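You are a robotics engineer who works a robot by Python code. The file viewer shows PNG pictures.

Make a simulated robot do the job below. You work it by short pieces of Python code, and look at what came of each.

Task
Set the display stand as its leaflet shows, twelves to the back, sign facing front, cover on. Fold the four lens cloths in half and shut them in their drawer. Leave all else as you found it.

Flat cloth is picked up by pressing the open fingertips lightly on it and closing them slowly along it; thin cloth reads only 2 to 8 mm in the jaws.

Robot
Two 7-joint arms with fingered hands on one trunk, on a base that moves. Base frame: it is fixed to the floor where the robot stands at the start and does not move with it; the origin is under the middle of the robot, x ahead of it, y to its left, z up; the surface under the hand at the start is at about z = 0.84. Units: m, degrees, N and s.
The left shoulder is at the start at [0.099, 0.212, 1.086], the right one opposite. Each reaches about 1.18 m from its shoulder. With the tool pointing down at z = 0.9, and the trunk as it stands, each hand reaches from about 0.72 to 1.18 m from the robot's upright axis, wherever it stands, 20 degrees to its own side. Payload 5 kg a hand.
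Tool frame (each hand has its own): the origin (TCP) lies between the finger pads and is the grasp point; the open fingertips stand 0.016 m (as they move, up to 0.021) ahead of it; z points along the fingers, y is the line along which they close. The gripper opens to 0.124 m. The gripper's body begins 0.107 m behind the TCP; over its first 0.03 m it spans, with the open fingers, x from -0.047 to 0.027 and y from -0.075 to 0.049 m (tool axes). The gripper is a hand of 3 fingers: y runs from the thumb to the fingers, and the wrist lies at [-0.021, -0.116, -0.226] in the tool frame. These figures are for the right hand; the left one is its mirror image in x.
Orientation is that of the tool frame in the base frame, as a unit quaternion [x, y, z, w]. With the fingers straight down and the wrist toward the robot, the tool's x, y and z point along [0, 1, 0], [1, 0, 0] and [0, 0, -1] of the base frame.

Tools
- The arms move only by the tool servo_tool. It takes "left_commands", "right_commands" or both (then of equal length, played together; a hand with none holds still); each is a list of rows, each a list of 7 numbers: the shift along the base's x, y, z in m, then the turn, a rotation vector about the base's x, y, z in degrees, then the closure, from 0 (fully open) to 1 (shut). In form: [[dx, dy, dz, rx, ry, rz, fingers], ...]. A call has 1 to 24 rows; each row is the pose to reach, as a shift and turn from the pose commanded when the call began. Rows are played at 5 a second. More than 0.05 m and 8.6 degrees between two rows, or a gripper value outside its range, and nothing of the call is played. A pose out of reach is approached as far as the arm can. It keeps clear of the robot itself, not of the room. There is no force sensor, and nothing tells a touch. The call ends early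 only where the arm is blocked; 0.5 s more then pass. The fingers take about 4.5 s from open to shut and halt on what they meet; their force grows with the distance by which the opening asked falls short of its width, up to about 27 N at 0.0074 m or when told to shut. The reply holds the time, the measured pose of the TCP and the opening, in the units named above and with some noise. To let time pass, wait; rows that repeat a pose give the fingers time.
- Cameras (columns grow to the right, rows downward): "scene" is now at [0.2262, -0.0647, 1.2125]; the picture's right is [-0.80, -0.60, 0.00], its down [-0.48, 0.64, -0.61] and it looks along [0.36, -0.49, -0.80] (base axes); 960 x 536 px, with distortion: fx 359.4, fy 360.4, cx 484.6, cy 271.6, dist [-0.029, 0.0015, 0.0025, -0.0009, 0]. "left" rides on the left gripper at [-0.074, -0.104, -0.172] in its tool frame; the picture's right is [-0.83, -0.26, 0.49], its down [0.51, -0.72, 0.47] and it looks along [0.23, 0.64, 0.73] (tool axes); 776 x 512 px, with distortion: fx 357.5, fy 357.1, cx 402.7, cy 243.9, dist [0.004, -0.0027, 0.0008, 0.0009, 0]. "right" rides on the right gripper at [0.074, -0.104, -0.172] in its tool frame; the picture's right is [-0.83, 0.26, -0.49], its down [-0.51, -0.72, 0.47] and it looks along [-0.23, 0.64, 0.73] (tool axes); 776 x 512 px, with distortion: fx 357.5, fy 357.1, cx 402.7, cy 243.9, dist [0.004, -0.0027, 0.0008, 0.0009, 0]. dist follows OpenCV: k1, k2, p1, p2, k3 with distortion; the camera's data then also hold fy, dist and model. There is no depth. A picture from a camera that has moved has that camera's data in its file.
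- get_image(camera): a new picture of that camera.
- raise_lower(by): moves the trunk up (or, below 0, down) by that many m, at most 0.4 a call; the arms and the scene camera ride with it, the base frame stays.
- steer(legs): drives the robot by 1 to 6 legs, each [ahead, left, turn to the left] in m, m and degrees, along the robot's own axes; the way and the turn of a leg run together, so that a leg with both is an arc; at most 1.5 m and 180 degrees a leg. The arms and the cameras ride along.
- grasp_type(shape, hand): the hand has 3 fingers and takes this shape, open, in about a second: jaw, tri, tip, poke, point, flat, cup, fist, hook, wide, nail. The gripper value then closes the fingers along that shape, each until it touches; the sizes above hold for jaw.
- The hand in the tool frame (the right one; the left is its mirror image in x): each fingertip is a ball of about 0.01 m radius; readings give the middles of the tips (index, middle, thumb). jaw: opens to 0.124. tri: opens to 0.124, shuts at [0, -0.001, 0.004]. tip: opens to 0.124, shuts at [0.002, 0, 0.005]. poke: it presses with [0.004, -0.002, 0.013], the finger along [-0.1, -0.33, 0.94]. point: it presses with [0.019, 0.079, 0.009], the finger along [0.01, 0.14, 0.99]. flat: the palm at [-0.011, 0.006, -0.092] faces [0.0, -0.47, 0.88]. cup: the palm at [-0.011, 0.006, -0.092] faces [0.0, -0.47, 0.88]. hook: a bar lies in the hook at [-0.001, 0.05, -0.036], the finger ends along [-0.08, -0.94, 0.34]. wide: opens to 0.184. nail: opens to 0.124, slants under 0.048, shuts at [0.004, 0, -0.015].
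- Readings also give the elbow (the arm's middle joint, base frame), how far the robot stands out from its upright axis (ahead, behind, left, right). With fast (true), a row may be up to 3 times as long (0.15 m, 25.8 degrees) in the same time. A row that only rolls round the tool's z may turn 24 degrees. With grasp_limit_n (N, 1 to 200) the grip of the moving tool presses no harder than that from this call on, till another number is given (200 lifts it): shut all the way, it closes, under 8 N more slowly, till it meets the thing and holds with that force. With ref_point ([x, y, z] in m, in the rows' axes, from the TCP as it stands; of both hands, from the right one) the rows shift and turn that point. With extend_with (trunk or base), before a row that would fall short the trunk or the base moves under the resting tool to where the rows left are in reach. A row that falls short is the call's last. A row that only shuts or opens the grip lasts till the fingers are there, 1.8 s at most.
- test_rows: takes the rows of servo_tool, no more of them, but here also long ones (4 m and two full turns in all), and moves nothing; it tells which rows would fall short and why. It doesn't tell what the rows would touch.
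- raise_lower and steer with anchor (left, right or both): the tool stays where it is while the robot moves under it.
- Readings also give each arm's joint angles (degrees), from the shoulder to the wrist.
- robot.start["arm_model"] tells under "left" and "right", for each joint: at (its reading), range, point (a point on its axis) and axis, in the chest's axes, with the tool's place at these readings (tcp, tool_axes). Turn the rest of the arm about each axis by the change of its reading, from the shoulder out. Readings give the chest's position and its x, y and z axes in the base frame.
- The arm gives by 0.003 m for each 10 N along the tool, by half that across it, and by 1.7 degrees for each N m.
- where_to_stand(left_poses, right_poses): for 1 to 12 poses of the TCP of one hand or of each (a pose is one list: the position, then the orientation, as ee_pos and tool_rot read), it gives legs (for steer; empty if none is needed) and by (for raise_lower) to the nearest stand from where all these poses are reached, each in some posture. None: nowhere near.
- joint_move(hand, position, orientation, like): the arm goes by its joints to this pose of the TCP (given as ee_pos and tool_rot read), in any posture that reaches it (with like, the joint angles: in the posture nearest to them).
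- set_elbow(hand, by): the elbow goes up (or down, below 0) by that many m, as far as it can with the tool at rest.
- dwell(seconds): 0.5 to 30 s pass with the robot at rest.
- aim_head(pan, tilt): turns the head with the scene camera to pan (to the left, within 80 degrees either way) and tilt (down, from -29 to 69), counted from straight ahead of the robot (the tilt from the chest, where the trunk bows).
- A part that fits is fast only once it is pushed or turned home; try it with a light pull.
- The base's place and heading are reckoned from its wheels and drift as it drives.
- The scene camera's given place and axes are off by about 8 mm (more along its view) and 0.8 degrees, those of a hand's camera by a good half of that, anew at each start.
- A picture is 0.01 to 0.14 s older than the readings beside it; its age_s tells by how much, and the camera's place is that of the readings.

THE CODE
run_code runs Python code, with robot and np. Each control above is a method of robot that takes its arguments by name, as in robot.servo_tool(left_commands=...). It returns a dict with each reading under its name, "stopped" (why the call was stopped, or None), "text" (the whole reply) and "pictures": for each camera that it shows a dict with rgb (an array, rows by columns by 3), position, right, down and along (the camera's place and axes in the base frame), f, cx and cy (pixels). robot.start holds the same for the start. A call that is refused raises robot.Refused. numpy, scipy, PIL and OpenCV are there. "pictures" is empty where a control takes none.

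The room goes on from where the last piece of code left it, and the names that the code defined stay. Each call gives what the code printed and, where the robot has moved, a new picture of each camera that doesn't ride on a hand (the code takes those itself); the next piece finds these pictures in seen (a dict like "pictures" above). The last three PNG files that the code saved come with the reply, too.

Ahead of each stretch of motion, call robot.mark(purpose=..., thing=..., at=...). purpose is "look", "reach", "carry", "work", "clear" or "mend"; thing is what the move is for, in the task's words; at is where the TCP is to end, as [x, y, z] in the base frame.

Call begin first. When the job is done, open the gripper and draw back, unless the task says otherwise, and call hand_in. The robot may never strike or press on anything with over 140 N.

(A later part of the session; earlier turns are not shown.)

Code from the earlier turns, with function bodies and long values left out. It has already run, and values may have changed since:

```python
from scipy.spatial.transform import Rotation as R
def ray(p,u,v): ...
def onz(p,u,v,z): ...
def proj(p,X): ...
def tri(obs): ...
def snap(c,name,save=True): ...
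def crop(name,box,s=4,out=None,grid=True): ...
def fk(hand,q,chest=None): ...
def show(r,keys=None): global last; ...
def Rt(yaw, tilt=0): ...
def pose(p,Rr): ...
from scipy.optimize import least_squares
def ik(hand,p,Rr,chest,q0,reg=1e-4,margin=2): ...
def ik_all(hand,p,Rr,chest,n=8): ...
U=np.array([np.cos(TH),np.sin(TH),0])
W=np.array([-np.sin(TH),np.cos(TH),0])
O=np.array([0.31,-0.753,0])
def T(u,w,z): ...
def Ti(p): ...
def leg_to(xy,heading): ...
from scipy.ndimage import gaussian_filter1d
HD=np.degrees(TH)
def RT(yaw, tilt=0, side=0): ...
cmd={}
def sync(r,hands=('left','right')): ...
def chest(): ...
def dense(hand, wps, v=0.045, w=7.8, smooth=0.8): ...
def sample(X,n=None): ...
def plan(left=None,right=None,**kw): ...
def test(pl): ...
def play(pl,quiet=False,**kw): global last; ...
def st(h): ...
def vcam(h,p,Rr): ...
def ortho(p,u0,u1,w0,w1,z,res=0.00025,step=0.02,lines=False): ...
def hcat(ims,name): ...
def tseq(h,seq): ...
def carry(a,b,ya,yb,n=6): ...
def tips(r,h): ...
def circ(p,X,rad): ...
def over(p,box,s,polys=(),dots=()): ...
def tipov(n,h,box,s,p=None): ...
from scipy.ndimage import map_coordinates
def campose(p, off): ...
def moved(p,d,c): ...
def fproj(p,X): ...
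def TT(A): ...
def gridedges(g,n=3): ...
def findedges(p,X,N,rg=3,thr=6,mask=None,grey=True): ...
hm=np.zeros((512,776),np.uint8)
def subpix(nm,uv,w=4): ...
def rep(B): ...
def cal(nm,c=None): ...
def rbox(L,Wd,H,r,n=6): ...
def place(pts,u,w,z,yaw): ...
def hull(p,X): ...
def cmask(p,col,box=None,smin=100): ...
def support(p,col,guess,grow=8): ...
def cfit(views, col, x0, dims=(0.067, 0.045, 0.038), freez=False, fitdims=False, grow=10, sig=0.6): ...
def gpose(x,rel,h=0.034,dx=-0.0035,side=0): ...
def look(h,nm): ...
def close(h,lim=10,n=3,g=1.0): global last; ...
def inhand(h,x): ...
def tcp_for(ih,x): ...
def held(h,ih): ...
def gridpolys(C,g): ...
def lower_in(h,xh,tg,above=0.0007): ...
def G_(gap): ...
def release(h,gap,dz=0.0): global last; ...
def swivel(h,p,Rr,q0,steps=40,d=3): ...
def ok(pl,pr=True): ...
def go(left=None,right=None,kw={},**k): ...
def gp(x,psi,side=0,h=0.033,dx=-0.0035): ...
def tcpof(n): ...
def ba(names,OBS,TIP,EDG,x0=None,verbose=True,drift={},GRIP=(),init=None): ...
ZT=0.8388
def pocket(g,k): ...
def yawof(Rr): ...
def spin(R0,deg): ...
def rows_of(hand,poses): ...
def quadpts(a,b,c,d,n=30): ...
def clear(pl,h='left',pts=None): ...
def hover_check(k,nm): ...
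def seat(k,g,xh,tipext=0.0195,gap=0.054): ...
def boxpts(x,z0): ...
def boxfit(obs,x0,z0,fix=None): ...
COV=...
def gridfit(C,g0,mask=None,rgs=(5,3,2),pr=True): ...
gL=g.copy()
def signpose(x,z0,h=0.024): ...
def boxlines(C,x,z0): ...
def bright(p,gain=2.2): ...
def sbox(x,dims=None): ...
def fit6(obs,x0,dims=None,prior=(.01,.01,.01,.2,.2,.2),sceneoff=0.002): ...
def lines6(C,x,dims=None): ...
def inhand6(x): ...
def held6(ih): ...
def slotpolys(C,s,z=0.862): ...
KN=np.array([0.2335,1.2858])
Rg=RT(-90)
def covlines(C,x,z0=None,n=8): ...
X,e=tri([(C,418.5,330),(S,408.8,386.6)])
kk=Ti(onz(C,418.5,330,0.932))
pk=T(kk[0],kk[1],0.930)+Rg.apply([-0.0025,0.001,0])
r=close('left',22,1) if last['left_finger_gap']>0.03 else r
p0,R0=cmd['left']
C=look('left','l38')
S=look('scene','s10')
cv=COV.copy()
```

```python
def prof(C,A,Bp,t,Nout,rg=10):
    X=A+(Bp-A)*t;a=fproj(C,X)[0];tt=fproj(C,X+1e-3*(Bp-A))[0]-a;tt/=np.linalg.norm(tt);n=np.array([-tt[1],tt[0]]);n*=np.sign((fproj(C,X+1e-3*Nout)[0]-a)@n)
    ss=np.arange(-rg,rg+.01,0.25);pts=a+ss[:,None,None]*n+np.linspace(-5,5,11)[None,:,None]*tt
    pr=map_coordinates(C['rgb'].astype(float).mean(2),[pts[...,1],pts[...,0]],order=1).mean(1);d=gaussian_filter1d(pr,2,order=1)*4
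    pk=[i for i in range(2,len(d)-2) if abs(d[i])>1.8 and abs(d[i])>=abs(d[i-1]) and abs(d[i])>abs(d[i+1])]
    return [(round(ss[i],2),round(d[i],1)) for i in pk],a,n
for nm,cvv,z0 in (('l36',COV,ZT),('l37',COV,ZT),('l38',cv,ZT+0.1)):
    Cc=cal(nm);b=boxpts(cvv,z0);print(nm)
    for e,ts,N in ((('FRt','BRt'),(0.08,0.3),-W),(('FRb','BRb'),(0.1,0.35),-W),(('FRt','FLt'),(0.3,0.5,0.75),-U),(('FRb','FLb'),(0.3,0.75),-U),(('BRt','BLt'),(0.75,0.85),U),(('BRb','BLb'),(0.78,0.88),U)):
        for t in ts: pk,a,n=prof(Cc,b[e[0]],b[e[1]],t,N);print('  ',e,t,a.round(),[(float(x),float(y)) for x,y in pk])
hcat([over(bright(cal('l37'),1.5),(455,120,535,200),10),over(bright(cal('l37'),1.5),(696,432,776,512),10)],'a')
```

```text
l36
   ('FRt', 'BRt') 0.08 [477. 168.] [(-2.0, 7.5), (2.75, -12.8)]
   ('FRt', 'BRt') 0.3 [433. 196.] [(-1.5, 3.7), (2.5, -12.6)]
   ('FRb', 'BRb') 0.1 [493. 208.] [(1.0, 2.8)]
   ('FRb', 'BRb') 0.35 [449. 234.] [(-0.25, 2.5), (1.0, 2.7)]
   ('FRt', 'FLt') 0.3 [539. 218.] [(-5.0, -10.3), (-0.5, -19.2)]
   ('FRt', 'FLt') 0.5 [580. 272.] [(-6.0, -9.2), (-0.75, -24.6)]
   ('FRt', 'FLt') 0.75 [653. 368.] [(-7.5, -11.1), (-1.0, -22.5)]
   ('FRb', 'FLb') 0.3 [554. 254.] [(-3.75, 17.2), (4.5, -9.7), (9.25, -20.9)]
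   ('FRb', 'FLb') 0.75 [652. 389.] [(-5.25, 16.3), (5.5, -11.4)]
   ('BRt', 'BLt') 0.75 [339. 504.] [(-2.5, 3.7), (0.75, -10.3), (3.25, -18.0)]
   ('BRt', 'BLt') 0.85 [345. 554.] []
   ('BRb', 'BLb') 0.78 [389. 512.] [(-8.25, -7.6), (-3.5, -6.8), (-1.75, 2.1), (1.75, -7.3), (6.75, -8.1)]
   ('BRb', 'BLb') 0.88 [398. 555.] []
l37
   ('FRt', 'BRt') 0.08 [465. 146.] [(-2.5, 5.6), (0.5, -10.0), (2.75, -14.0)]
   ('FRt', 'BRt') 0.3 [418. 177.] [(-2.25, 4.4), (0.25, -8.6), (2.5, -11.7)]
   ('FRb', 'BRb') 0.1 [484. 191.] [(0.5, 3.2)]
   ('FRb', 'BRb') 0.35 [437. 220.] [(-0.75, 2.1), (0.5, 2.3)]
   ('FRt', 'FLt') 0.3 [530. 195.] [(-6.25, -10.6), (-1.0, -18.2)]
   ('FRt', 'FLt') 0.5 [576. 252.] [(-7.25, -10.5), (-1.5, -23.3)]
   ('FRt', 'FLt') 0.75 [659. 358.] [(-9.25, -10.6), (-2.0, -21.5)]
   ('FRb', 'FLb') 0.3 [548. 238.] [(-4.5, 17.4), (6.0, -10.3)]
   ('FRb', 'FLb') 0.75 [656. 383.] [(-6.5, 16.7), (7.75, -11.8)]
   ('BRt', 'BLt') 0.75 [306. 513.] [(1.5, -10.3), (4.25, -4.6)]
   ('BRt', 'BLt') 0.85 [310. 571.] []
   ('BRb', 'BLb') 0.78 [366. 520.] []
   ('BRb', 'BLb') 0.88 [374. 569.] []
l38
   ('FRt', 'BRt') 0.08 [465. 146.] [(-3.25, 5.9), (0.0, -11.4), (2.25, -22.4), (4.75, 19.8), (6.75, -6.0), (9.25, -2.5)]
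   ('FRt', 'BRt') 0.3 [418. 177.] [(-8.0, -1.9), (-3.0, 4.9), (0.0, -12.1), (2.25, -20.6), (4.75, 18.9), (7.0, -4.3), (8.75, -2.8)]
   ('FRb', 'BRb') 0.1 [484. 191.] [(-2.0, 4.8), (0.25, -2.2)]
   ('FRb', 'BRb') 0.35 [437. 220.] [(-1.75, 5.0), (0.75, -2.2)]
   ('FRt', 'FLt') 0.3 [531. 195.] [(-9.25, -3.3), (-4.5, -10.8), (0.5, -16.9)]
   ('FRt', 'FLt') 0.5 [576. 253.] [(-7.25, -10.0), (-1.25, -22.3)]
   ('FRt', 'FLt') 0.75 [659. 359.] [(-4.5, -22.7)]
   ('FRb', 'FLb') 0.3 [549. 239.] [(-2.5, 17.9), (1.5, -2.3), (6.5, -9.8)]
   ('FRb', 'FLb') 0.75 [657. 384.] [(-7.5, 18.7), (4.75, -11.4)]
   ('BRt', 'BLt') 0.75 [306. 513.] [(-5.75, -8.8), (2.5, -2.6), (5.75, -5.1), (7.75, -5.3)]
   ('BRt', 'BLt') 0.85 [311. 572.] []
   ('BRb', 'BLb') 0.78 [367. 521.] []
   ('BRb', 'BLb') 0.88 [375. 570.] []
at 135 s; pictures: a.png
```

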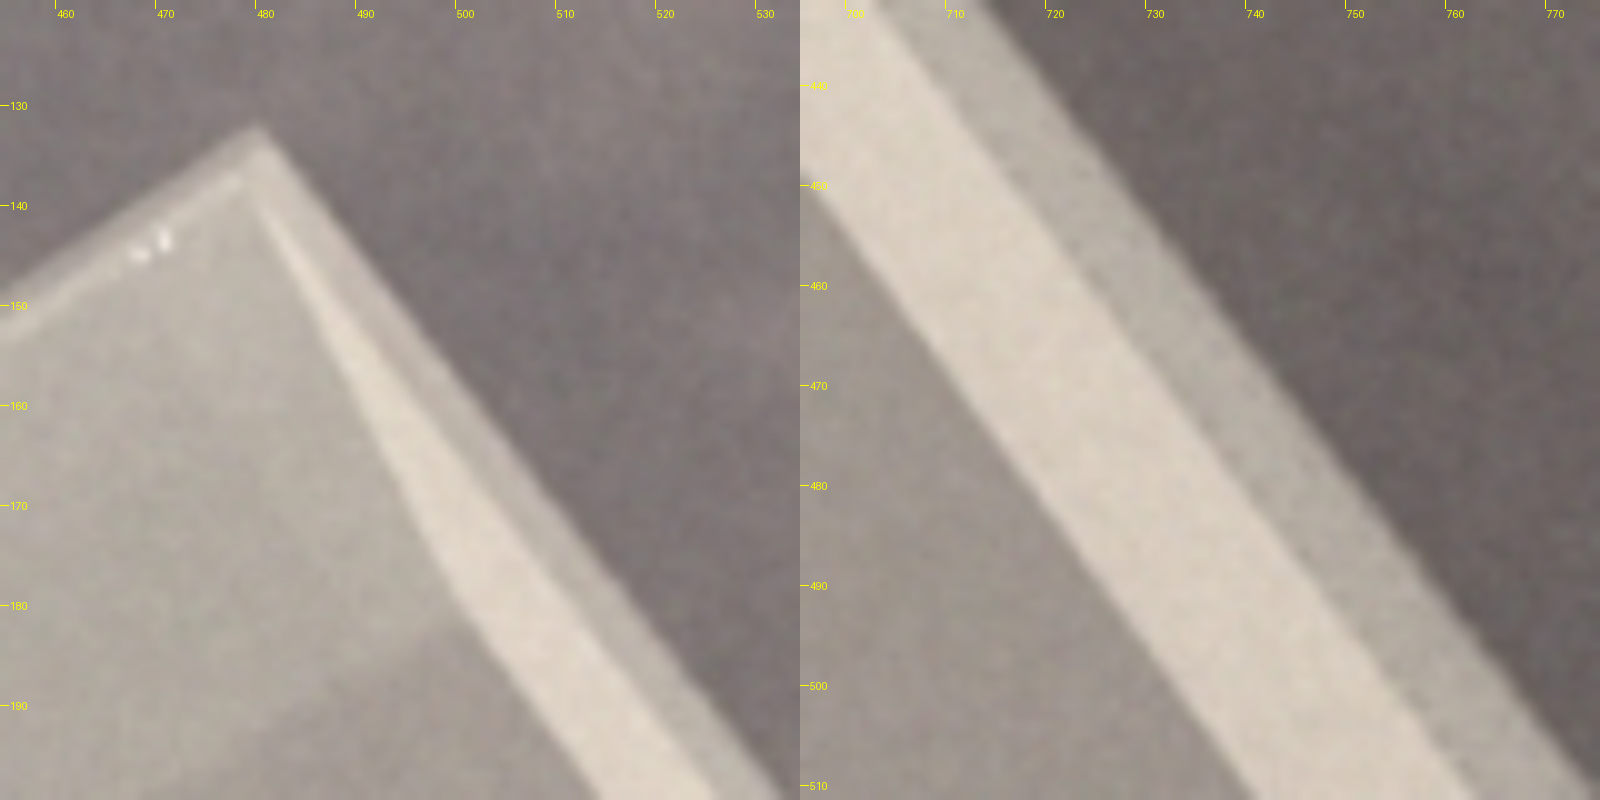

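```python
def cbox(x,dims):
    L,Wd,H,t=dims;Rr=R.from_euler('z',HD,degrees=True)*R.from_rotvec(x[3:6]);o={}
    for a,sa in(('B',1),('F',-1)):
        for b,sb in(('L',1),('R',-1)):
            o[a+b+'t']=[sa*L/2,sb*Wd/2,H];o[a+b+'b']=[sa*L/2,sb*Wd/2,0];o[a+b+'i']=[sa*(L/2-t),sb*(Wd/2-t),0]
    o['K']=[0,0,H+0.0322]
    return {k:T(*x[:3])+Rr.apply(v) for k,v in o.items()}
def covedges(C,x,dims,rg=4,which=None):
    b=cbox(x,dims);E=[]
    for e,ts,N,pol in which or ((('FRt','BRt'),(0.06,0.15,0.25,0.35),-W,-1),(('FRi','BRi'),(0.08,0.2,0.33),-W,1),(('FRt','FLt'),(0.1,0.3,0.4,0.65,0.75,0.85,0.95),-U,-1),(('FRi','FLi'),(0.1,0.3,0.4,0.7,0.8,0.9),-U,1),(('BRt','BLt'),(0.56,0.6,0.65,0.7),U,-1)):
        for t in ts:
            pk,a,n=prof(C,b[e[0]],b[e[1]],t,N,rg+1)
            if not(8<a[0]<768 and 8<a[1]<504) or hm[int(a[1]),int(a[0])]: continue
            pk=[p for p in pk if p[1]*pol>0 and abs(p[0])<=rg]
            if not pk: continue
            mx=max(abs(p[1]) for p in pk);pk=[p for p in pk if abs(p[1])>0.4*mx]
            s=max(pk)[0] if pol<0 else max(pk,key=lambda p:p[1])[0]
            E.append((C,e,t,a+s*n,n))
    return E
def covfit(E,pts,x0,dims,free=False,pri=(.01,.01,.01,.05,.05,.05)):
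    def res(x):
        d=x[9:13] if free else dims;b=cbox(x,d)
        o=[((fproj(C,b[e[0]]+t*(b[e[1]]-b[e[0]]))[0]-m)@n)/0.4 for C,e,t,m,n in E]
        for C,k,uv in pts:o+=list((fproj(C,b[k]+(x[6:9] if C['f']>359 else 0))[0]-uv)/0.5)
        o=np.array(o);o=np.sign(o)*np.sqrt(2*np.log1p(o*o/2))
        return np.r_[o,(x[:6]-x0)/pri,x[6:9]/0.002,(x[9:13]-dims)/[.005,.005,.005,.001]]
    s=least_squares(res,np.r_[x0,0,0,0,dims],x_scale=0.001);sd=np.sqrt(np.diag(np.linalg.inv(s.jac.T@s.jac)))
    print('n',len(E),'res',np.abs(s.fun[:-13]).mean().round(2),np.abs(s.fun[:-13]).max().round(1),'pos',s.x[:3].round(4),'rot',np.degrees(s.x[3:6]).round(2),'sd',sd[:3].round(4),np.degrees(sd[3:6]).round(2),'scene off',s.x[6:9].round(4),'dims',s.x[9:].round(4))
    return s.x[:6],s.x[9:]
S6=cal('s6');c36=cal('l36');CD=np.array([0.2125,0.2663,0.0608,0.003]);x0=np.array([0.2338,1.2845,ZT,0,0,0.004])
sp=[(S6,'BLt',(368,346.7)),(S6,'BRt',(489.7,361.8)),(S6,'FLt',(316.2,439.8)),(S6,'FRt',(469.5,465)),(S6,'FLb',(325.2,458.3)),(S6,'FRb',(471.2,483.2)),(S6,'BRb',(489.5,381.7)),(S6,'K',(408.8,386.6)),(c36,'K',(418.5,330))]
for i in range(2): x0,CD=covfit(covedges(c36,x0,CD),sp,x0,CD,True,(.01,.01,.002,.003,.003,.05))
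c38=cal('l38');S10=cal('s10');xc=x0+[0,-0.031,0.1,0,0,0]
sp=[(S10,'FLt',(315,404)),(S10,'FLb',(325.7,428.2)),(S10,'FRb',(486.8,458.5)),(S10,'FRt',(487.5,435.5)),(S10,'BRt',(506.5,332.3)),(S10,'K',(419.7,351)),(c38,'K',(395,316.3))]
for i in range(2): xc,_=covfit(covedges(c38,xc,CD,5-i),sp,xc,CD)
over(bright(c38,1.3),(250,100,776,512),3,covlines(c38,cbox(xc,CD)),fproj(c38,cbox(xc,CD)['K'])).save('a.png')
```

```text
n 24 res 0.41 1.5 pos [0.2338 1.2846 0.8406] rot [-0.22 -0.01  0.2 ] sd [0.0003 0.0007 0.0012] [0.11 0.14 0.05] scene off [-0.0005  0.0012 -0.0019] dims [0.213  0.2667 0.0609 0.0027]
n 24 res 0.32 1.6 pos [0.2337 1.2846 0.8413] rot [-0.32 -0.03  0.21] sd [0.0003 0.0006 0.0012] [0.11 0.14 0.05] scene off [-0.0008  0.001  -0.0015] dims [0.2129 0.2663 0.0603 0.0027]
n 23 res 0.67 2.6 pos [0.2335 1.2543 0.9417] rot [ 0.42  0.52 -0.96] sd [0.0001 0.0003 0.0002] [0.14 0.13 0.05] scene off [-0.0013  0.0016 -0.0028] dims [0.2129 0.2663 0.0603 0.0027]
n 24 res 0.62 2.7 pos [0.2335 1.2544 0.9417] rot [ 0.5   0.56 -0.97] sd [0.0001 0.0003 0.0002] [0.13 0.12 0.05] scene off [-0.0013  0.0015 -0.0029] dims [0.2129 0.2663 0.0603 0.0027]
at 135 s; pictures: a.png
```

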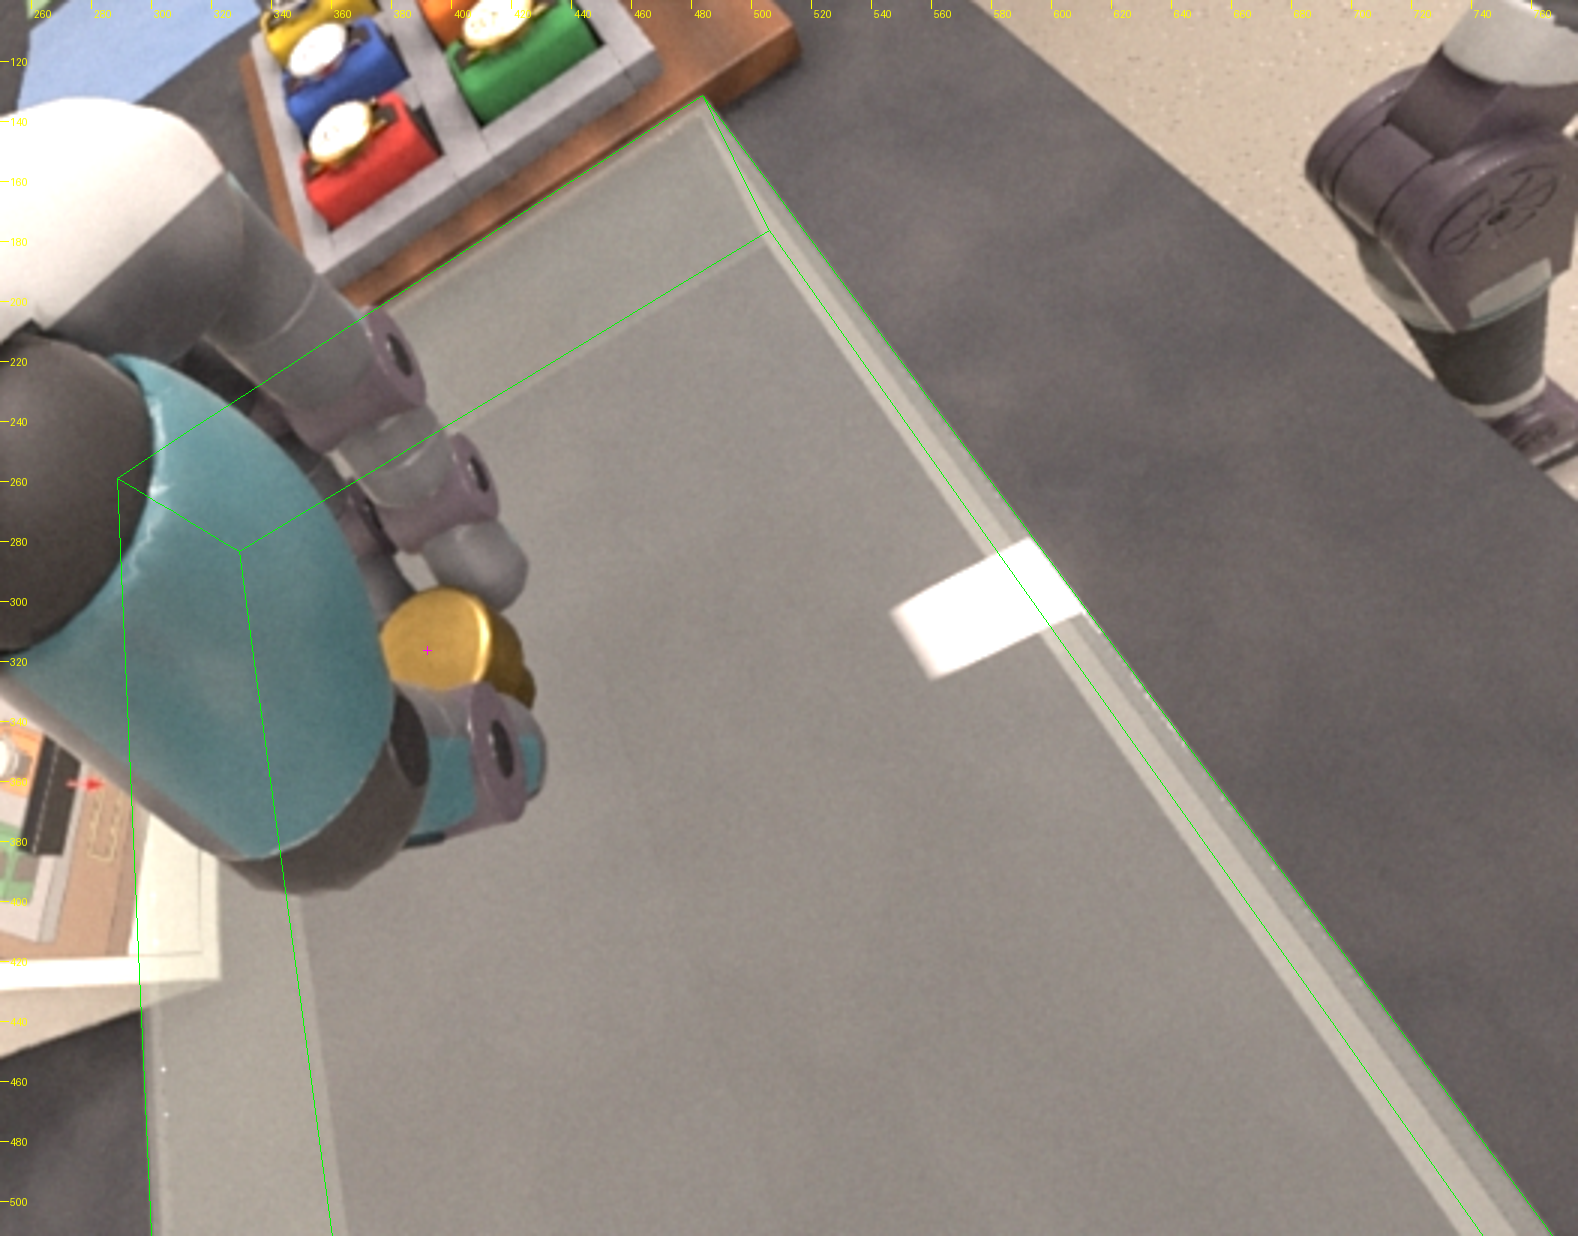

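```python
IH=inhand6(xc);gT=np.array([0.2118,0.8003,0.8585,-0.27]);pp,Rp=tcp_for(IH,gT)
go(left=[dict(p=pp+[0,0,0.08],R=Rp,v=0.04),dict(p=pp+[0,0,0.08],n=0.8),dict(p=pp+[0,0,0.027],v=0.018)],smooth=1.2)
C=look('left','l39');S=look('scene','s11');xe=held6(IH);print(xe[:3],np.degrees(xe[3:]),last['left_fingertips'])
g=gridfit(C,gL,hm)
over(bright(C,1.2),(250,100,776,512),3,covlines(C,cbox(xe,CD))+gridpolys(C,g)).save('a.png')
```

```text
left t 138.9 T [0.2085 0.7981 0.974 ] cmd [0.2085 0.7985 0.9742] yaw -89.5 rot err 0.1 gap 0.0158 q [117.1, 10.8, -110.7, 100.7, 93.6, -32.0, -1.8] elb [0.1778 1.3312 1.35  ]
[0.2118 0.8001 0.8853] [ 0.11795933  0.04615304 -0.27223186] [[-0.0085, 0.0136, 0.0046], [0.0155, 0.0144, 0.0044], [0.0, -0.0247, 0.0029]]
grid [ 0.2117  0.8001 -0.0058  0.8767] n 62 med err 0.33
at 139 s; pictures: scene, a.png
```

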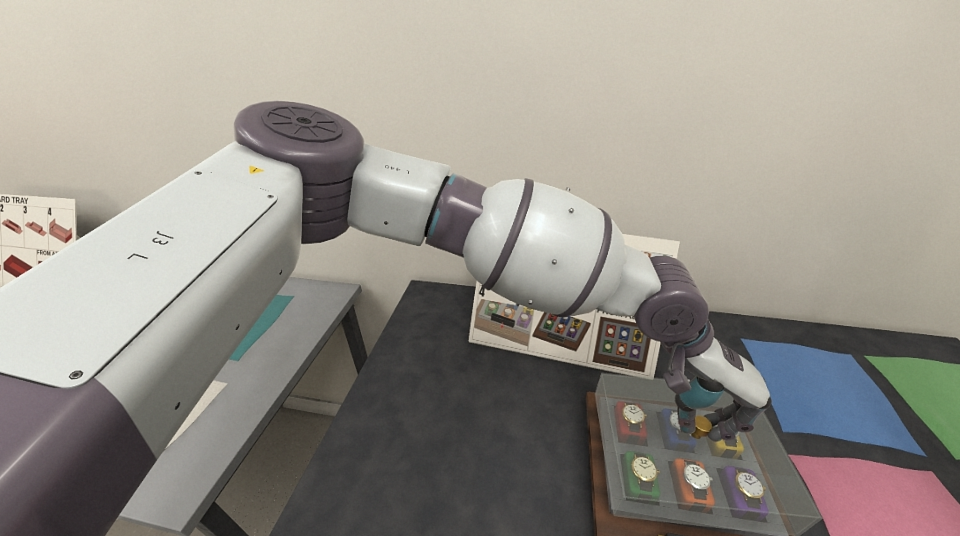

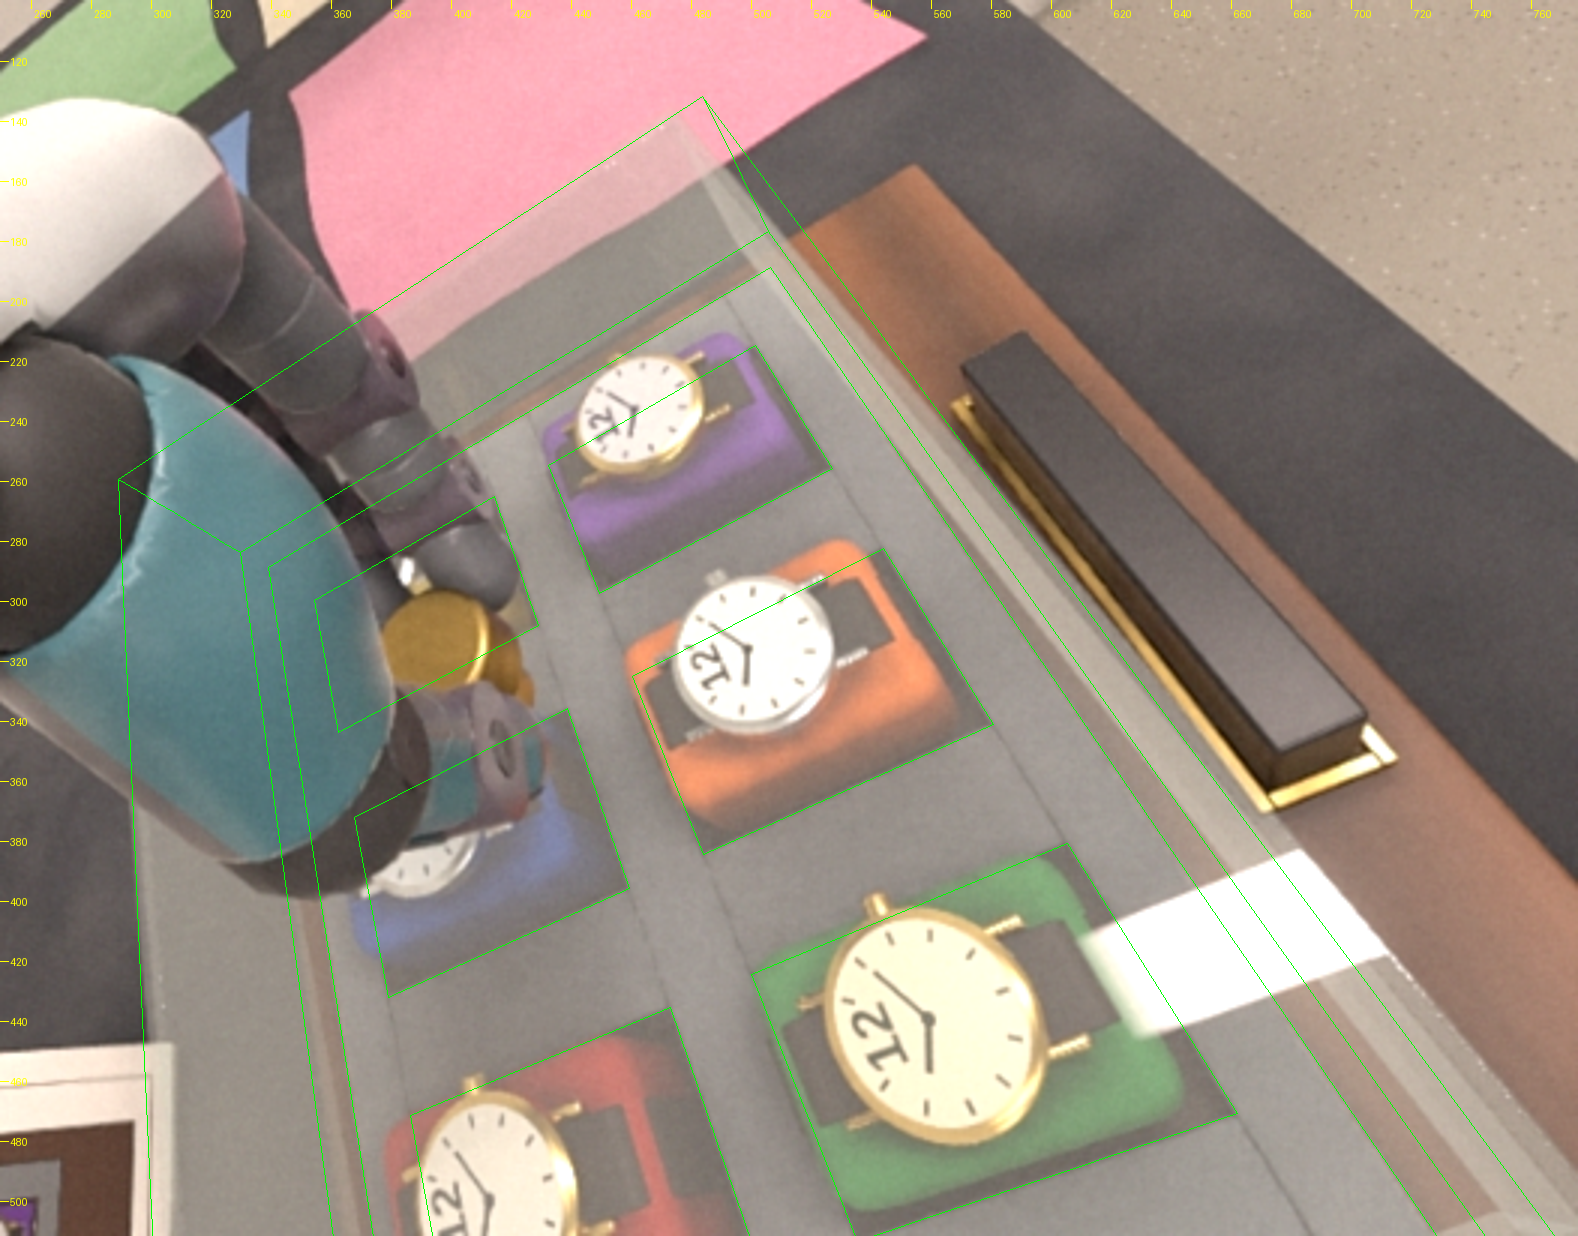

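```python
C=look('left','l40');S=look('scene','s11')
best=xe+[0,0,0,0,0,np.radians(3.2)]
hcat([over(bright(C,1.2),(440,115,540,215),8,covlines(C,cbox(best,CD))),over(bright(C,1.2),(676,400,776,512),8,covlines(C,cbox(best,CD)))],'a')
over(bright(S,1.5),(575,355,845,536),6).save('b.png')
```

```text
at 139 s; pictures: a.png, b.png
```

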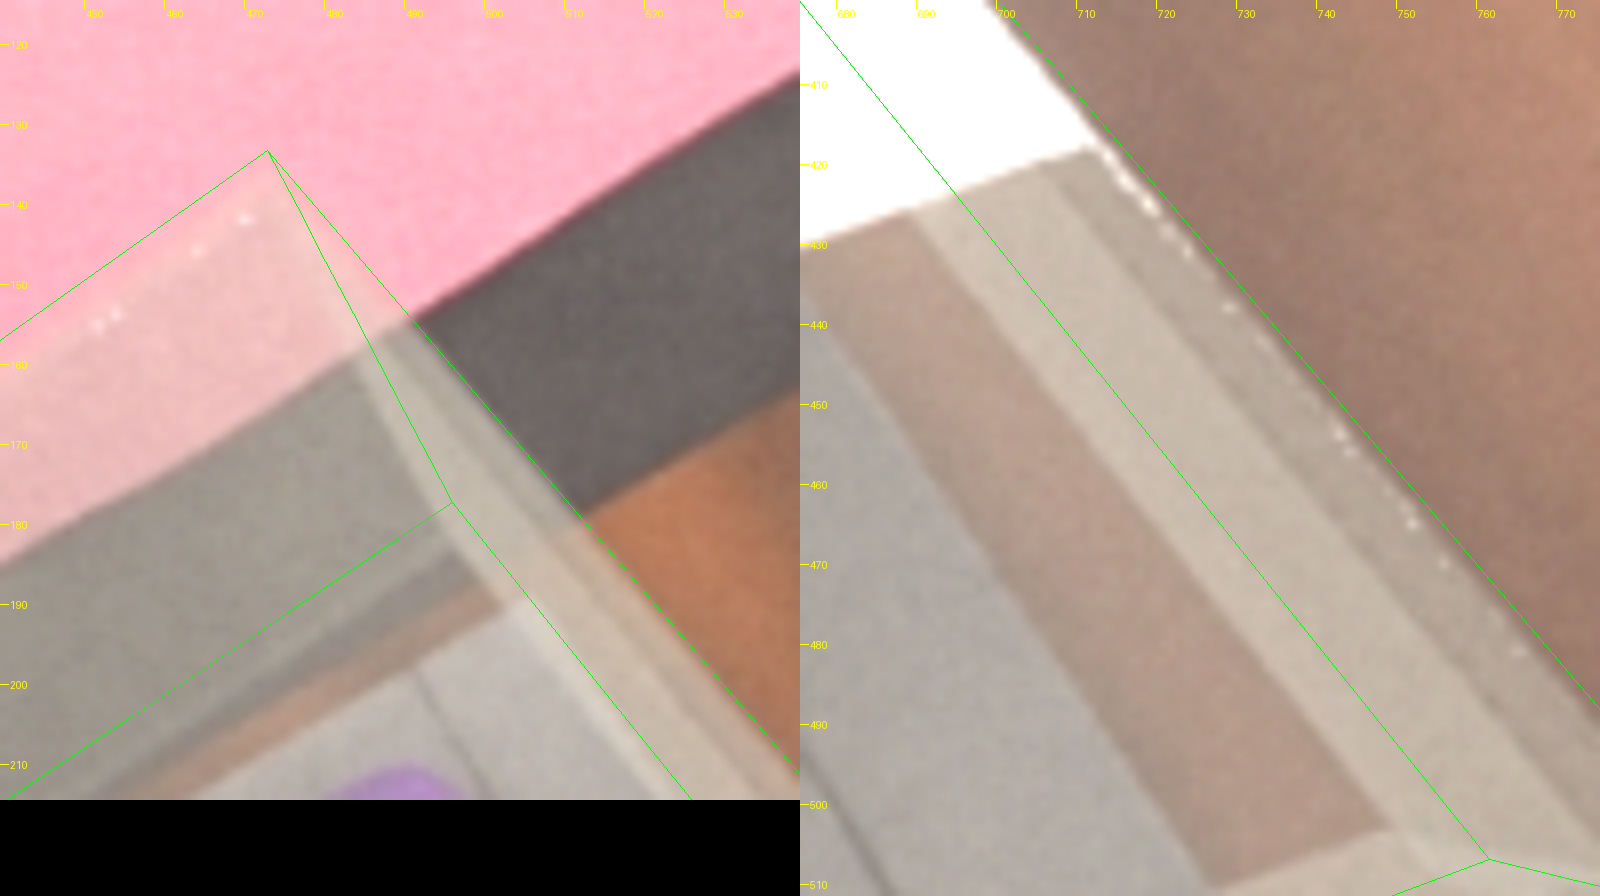

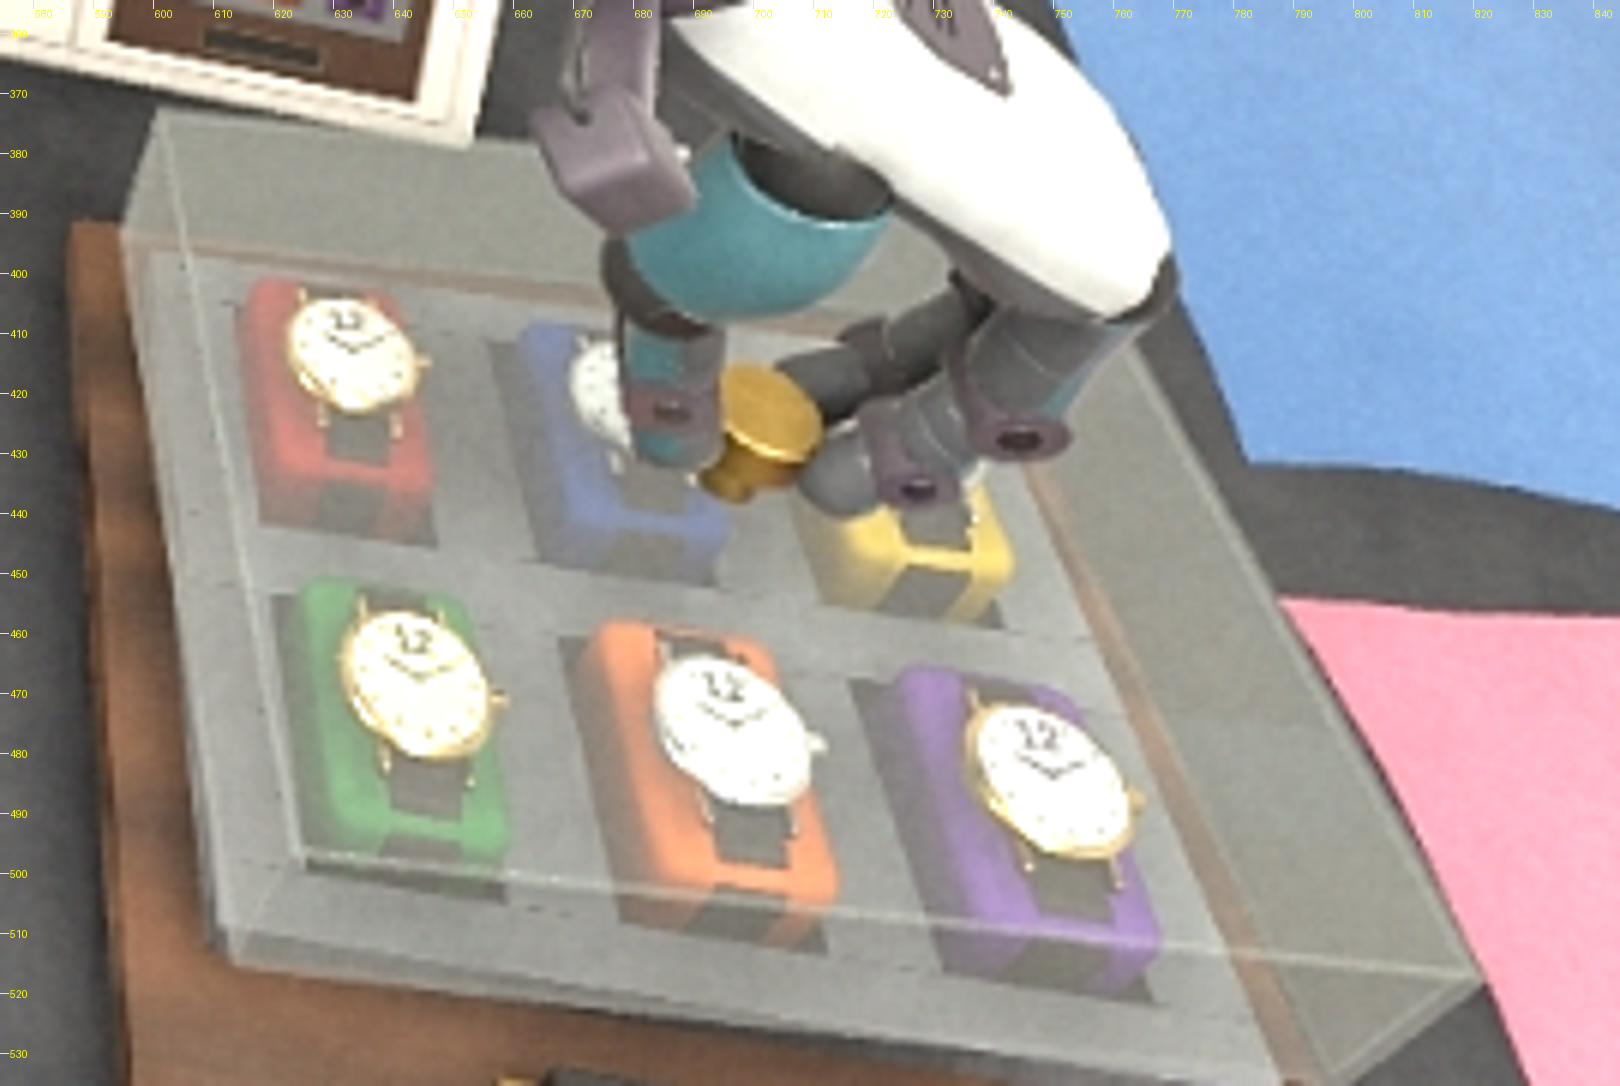

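```python
sp=[(S,'BLt',(600.7,372.3)),(S,'BLb',(594,391.5)),(S,'FLt',(623,497.7)),(S,'FLb',(612.7,515.3)),(S,'FRt',(822,517.3)),(S,'K',(703,423)),(C,'FRi',(495.3,182)),(C,'FLi',(749.8,503)),(C,'FRt',(473,133.8)),(C,'K',(395,316.8))]
xc=best
for i in range(2): xc,_=covfit(covedges(C,xc,CD,3-i),sp,xc,CD)
g=gridfit(C,gL,hm);print('scene grid');gs=gridfit(S,gL,None)
IH=inhand6(xc);gT=np.array([g[0],g[1],g[3]+0.005,np.degrees(g[2])]);pp,Rp=tcp_for(IH,gT);print(gT,Ti(pp))
go(left=[dict(p=pp,R=Rp,v=0.003,w=0.8)],smooth=1.0)
C=look('left','l41');S=look('scene','s12');xe=held6(IH);print(xe[:3],np.degrees(xe[3:]),last['left_fingertips'])
g=gridfit(C,gL,hm)
hcat([over(bright(C,1.2),(440,115,540,215),8,covlines(C,cbox(xe,CD))+gridpolys(C,g)),over(bright(C,1.2),(676,400,776,512),8,covlines(C,cbox(xe,CD))+gridpolys(C,g))],'a')
over(bright(S,1.5),(575,355,845,536),6).save('b.png')
```

```text
n 18 res 0.89 2.6 pos [0.2122 0.8002 0.885 ] rot [0.73 0.06 2.83] sd [0.0001 0.0002 0.0002] [0.21 0.14 0.05] scene off [-0.0016  0.004  -0.0021] dims [0.2129 0.2663 0.0603 0.0027]
n 17 res 0.88 2.6 pos [0.2121 0.8001 0.8849] rot [0.73 0.14 2.8 ] sd [0.0001 0.0002 0.0002] [0.21 0.14 0.05] scene off [-0.0016  0.004  -0.0022] dims [0.2129 0.2663 0.0603 0.0027]
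grid [ 0.2117  0.8    -0.0057  0.8765] n 60 med err 0.22
scene grid
grid [ 0.2088  0.8035 -0.0056  0.8753] n 82 med err 0.13
[ 0.21174852  0.8000035   0.88154192 -0.32647968] [0.2079 0.7994 0.9706]
left t 140.5 T [0.2075 0.7986 0.9707] cmd [0.2079 0.7994 0.9706] yaw -92.4 rot err 0.3 gap 0.0151 q [115.3, 11.5, -109.4, 100.1, 96.2, -32.5, -7.9] elb [0.1784 1.3366 1.3362]
[0.2113 0.7989 0.8816] [-0.17863481  0.10226732 -0.10479321] [[-0.0085, 0.0136, 0.0046], [0.0154, 0.0146, 0.0048], [0.0, -0.0247, 0.0029]]
grid [ 0.2112  0.8004 -0.0051  0.8757] n 64 med err 0.25
at 140 s; pictures: scene, a.png, b.png
```

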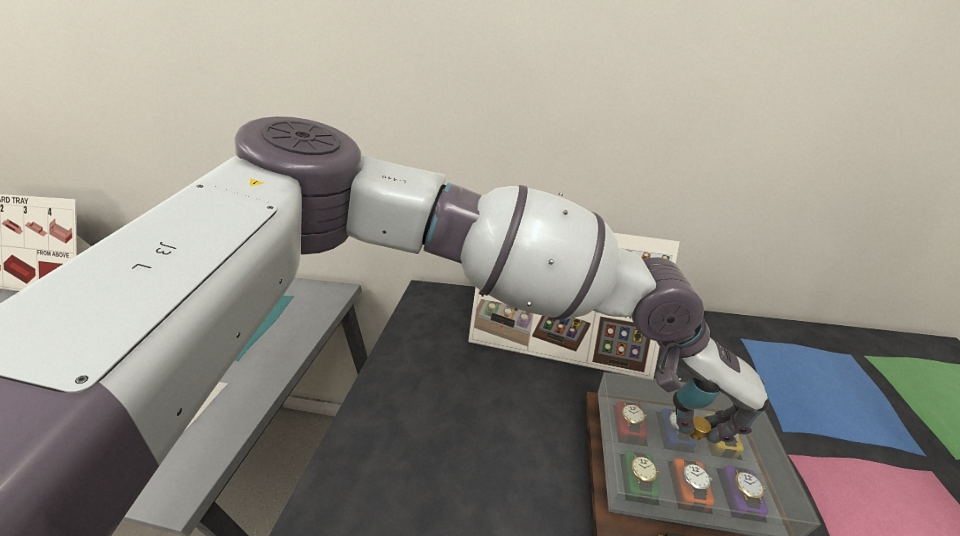

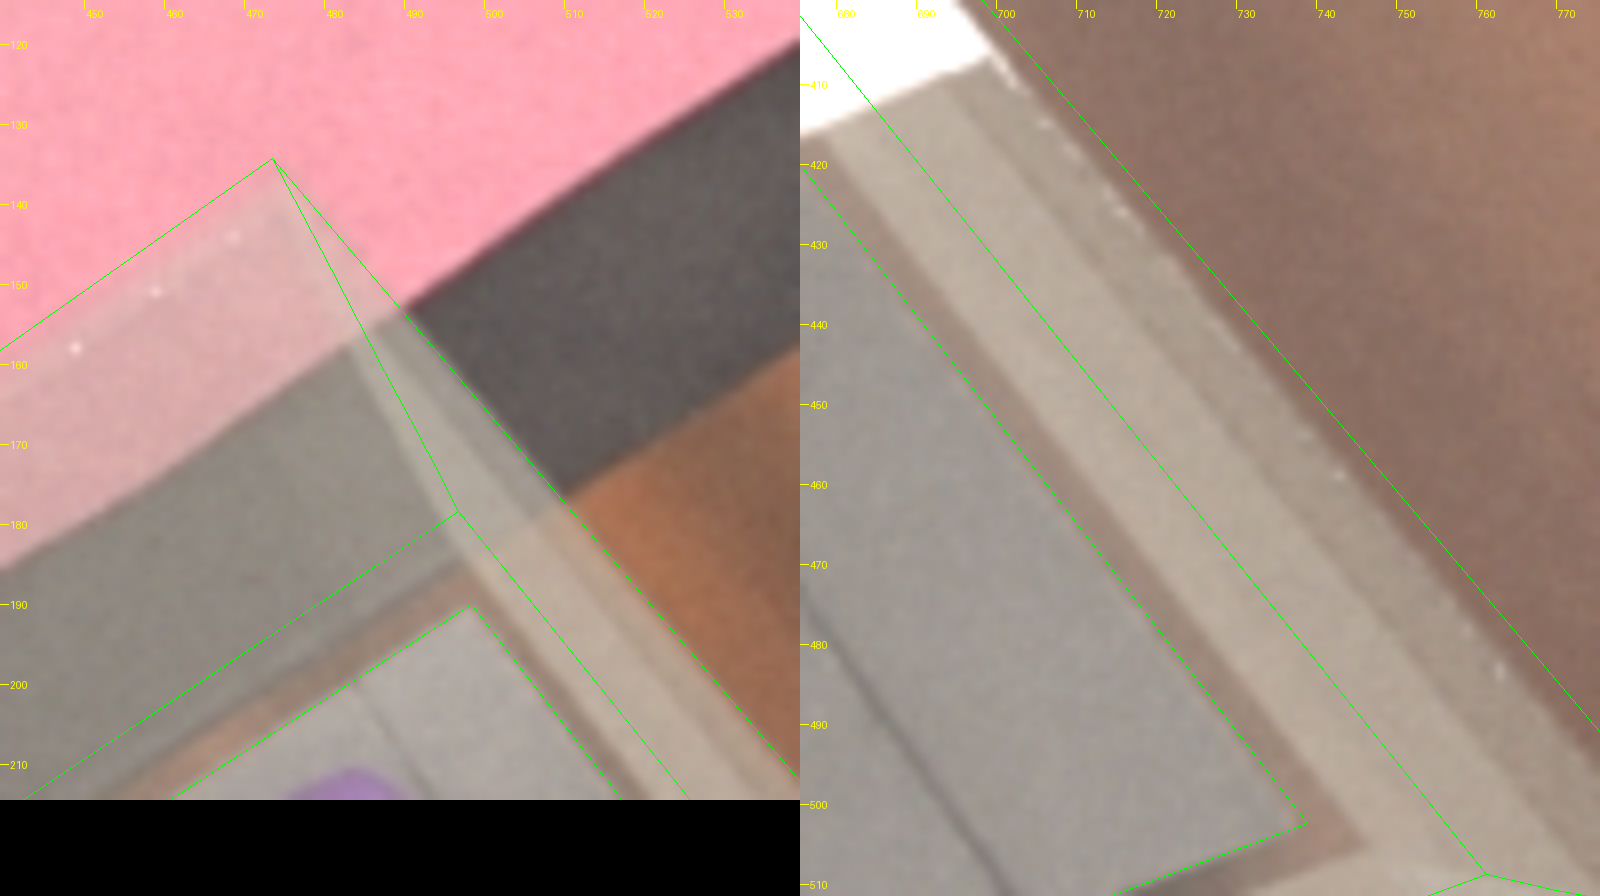

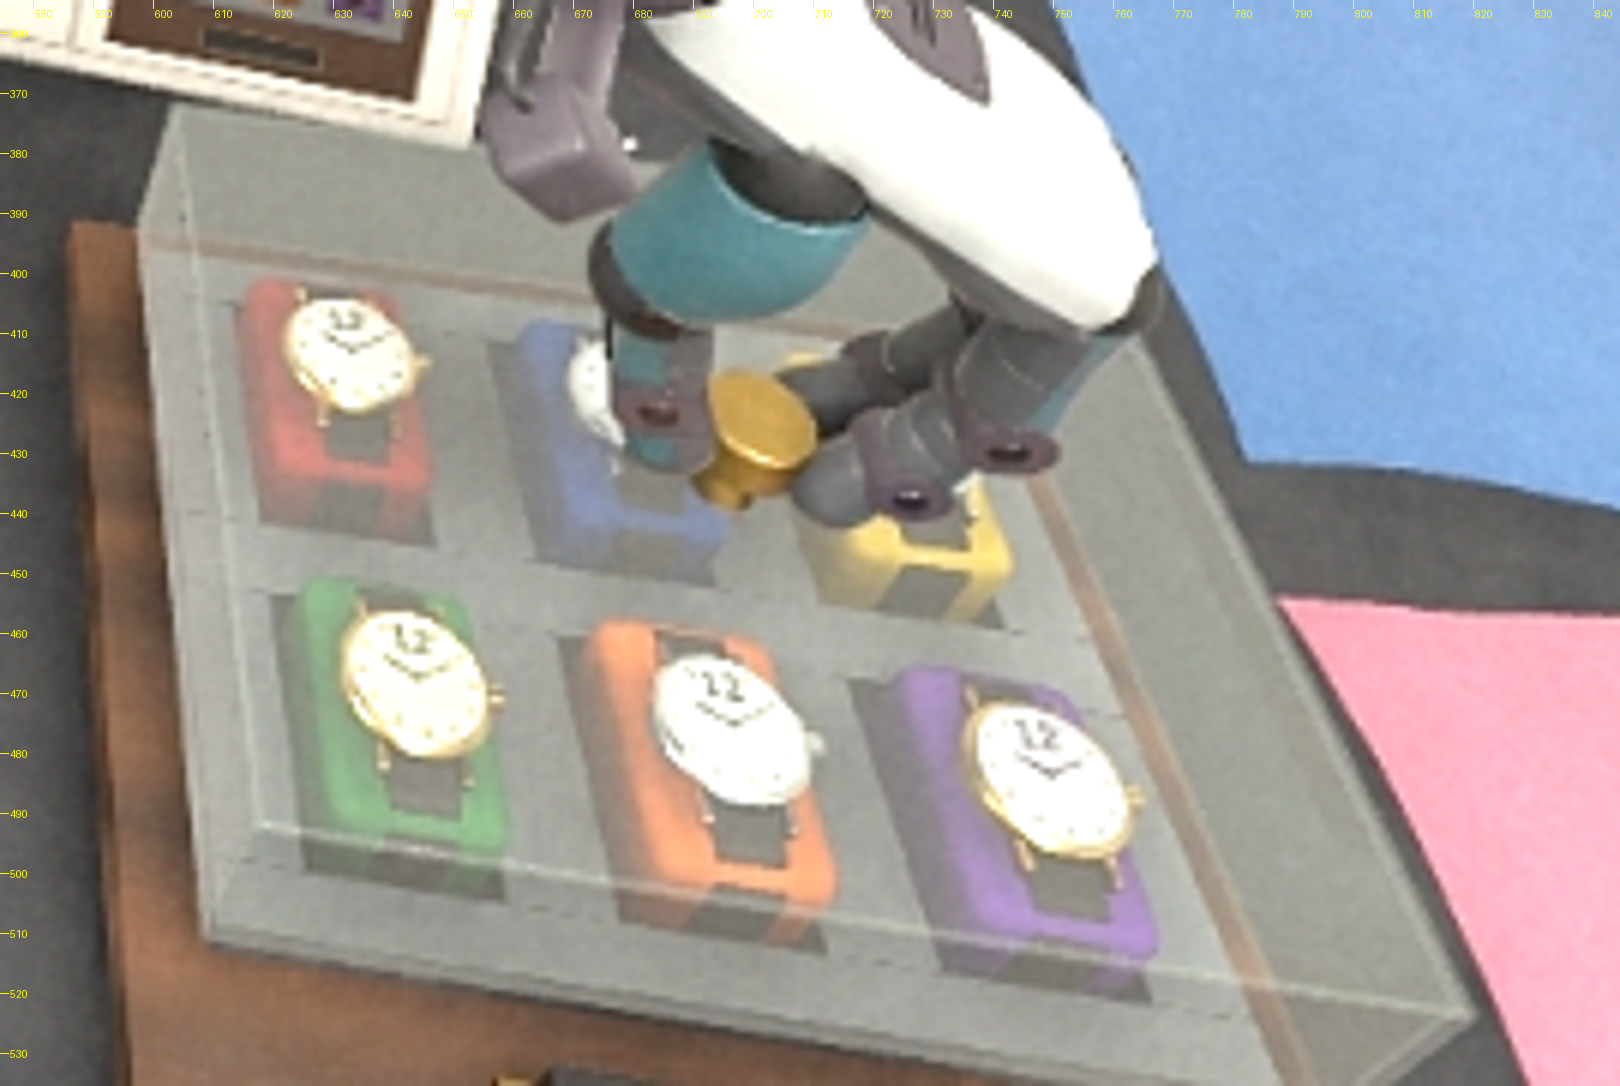

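```python
sp=[(S,'BLt',(603.3,371)),(S,'BLb',(597.2,391)),(S,'FLt',(617.3,491.8)),(S,'FLb',(608,511)),(S,'FRt',(820,523.7)),(S,'K',(701.5,424)),(C,'FRi',(495.5,182.3)),(C,'FLi',(746.5,505.3)),(C,'FRt',(473.8,134.8))]
xc,_=covfit(covedges(C,xe,CD,3),sp,xe,CD)
gc=place(np.array([[a*g[8]/2,b*g[9]/2,0] for a,b in((-1,1),(-1,-1),(1,1),(1,-1))]),g[0],g[1],g[3],np.degrees(g[2]));b=cbox(xc,CD)
for k,X in zip(('FL','FR','BL','BR'),gc):print(k,Ti(O+b[k+'i']-X))
print(Ti(onz(C,746.5,505.3,0.8816)),Ti(onz(C,738.8,502.3,g[3])),Ti(onz(C,495.5,182.3,0.8816)),Ti(onz(C,498.3,190,g[3])))
```

```text
n 18 res 0.61 2.0 pos [0.2119 0.7982 0.8815] rot [ 0.28 -0.18 -0.44] sd [0.0001 0.0002 0.0002] [0.2  0.13 0.05] scene off [-0.0007  0.0043 -0.002 ] dims [0.2129 0.2663 0.0603 0.0027]
FL [-0.0014  0.0014  0.0061]
FR [-0.0021 -0.0051  0.0048]
BL [0.0036 0.0009 0.0067]
BR [ 0.0029 -0.0057  0.0055]
[0.1093 0.9294 0.8816] [0.1106 0.9279 0.8757] [0.1077 0.6687 0.8816] [0.1094 0.6736 0.8757]
at 140 s; pictures: none, as the robot has not moved
```

```python
IH=inhand6(xc);p0,R0=cmd['left'];d=-0.0008*U+0.0018*W
go(left=[dict(p=p0+d+[0,0,-0.001],v=0.002),dict(p=p0+d+[0,0,-0.011],v=0.004)],smooth=0.6)
lag=last['left_ee_pos'][2]-cmd['left'][0][2];print(lag)
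if lag<0.0012:
    go(left=[dict(p=p0+d+[0,0,-0.0232],v=0.005)],smooth=0.6)
C=look('left','l42');S=look('scene','s13');xe=held6(IH);print(xe[:3],np.degrees(xe[3:]),last['left_fingertips'])
g=gridfit(C,gL,hm)
hcat([over(bright(C,1.2),(440,115,540,215),8,covlines(C,cbox(xe,CD))+gridpolys(C,g)),over(bright(C,1.2),(676,400,776,512),8,covlines(C,cbox(xe,CD))+gridpolys(C,g))],'a')
over(bright(S,1.5),(575,355,845,536),6).save('b.png')
```

```text
left t 141.8 T [0.2072 0.8001 0.9674] cmd [0.2071 0.8012 0.9596] yaw -92.3 rot err 0.5 gap 0.0158 q [115.2, 11.4, -110.0, 100.0, 95.9, -31.9, -7.8] elb [0.1785 1.3357 1.336 ]
0.007799467498279644
[0.212  0.7997 0.8782] [ 0.19098713 -0.4189978  -0.32298033] [[-0.0081, 0.0131, 0.0039], [0.0154, 0.0146, 0.0048], [0.0019, -0.0245, 0.0028]]
grid [ 0.2114  0.8005 -0.0045  0.8758] n 58 med err 0.23
at 142 s; pictures: scene, a.png, b.png
```

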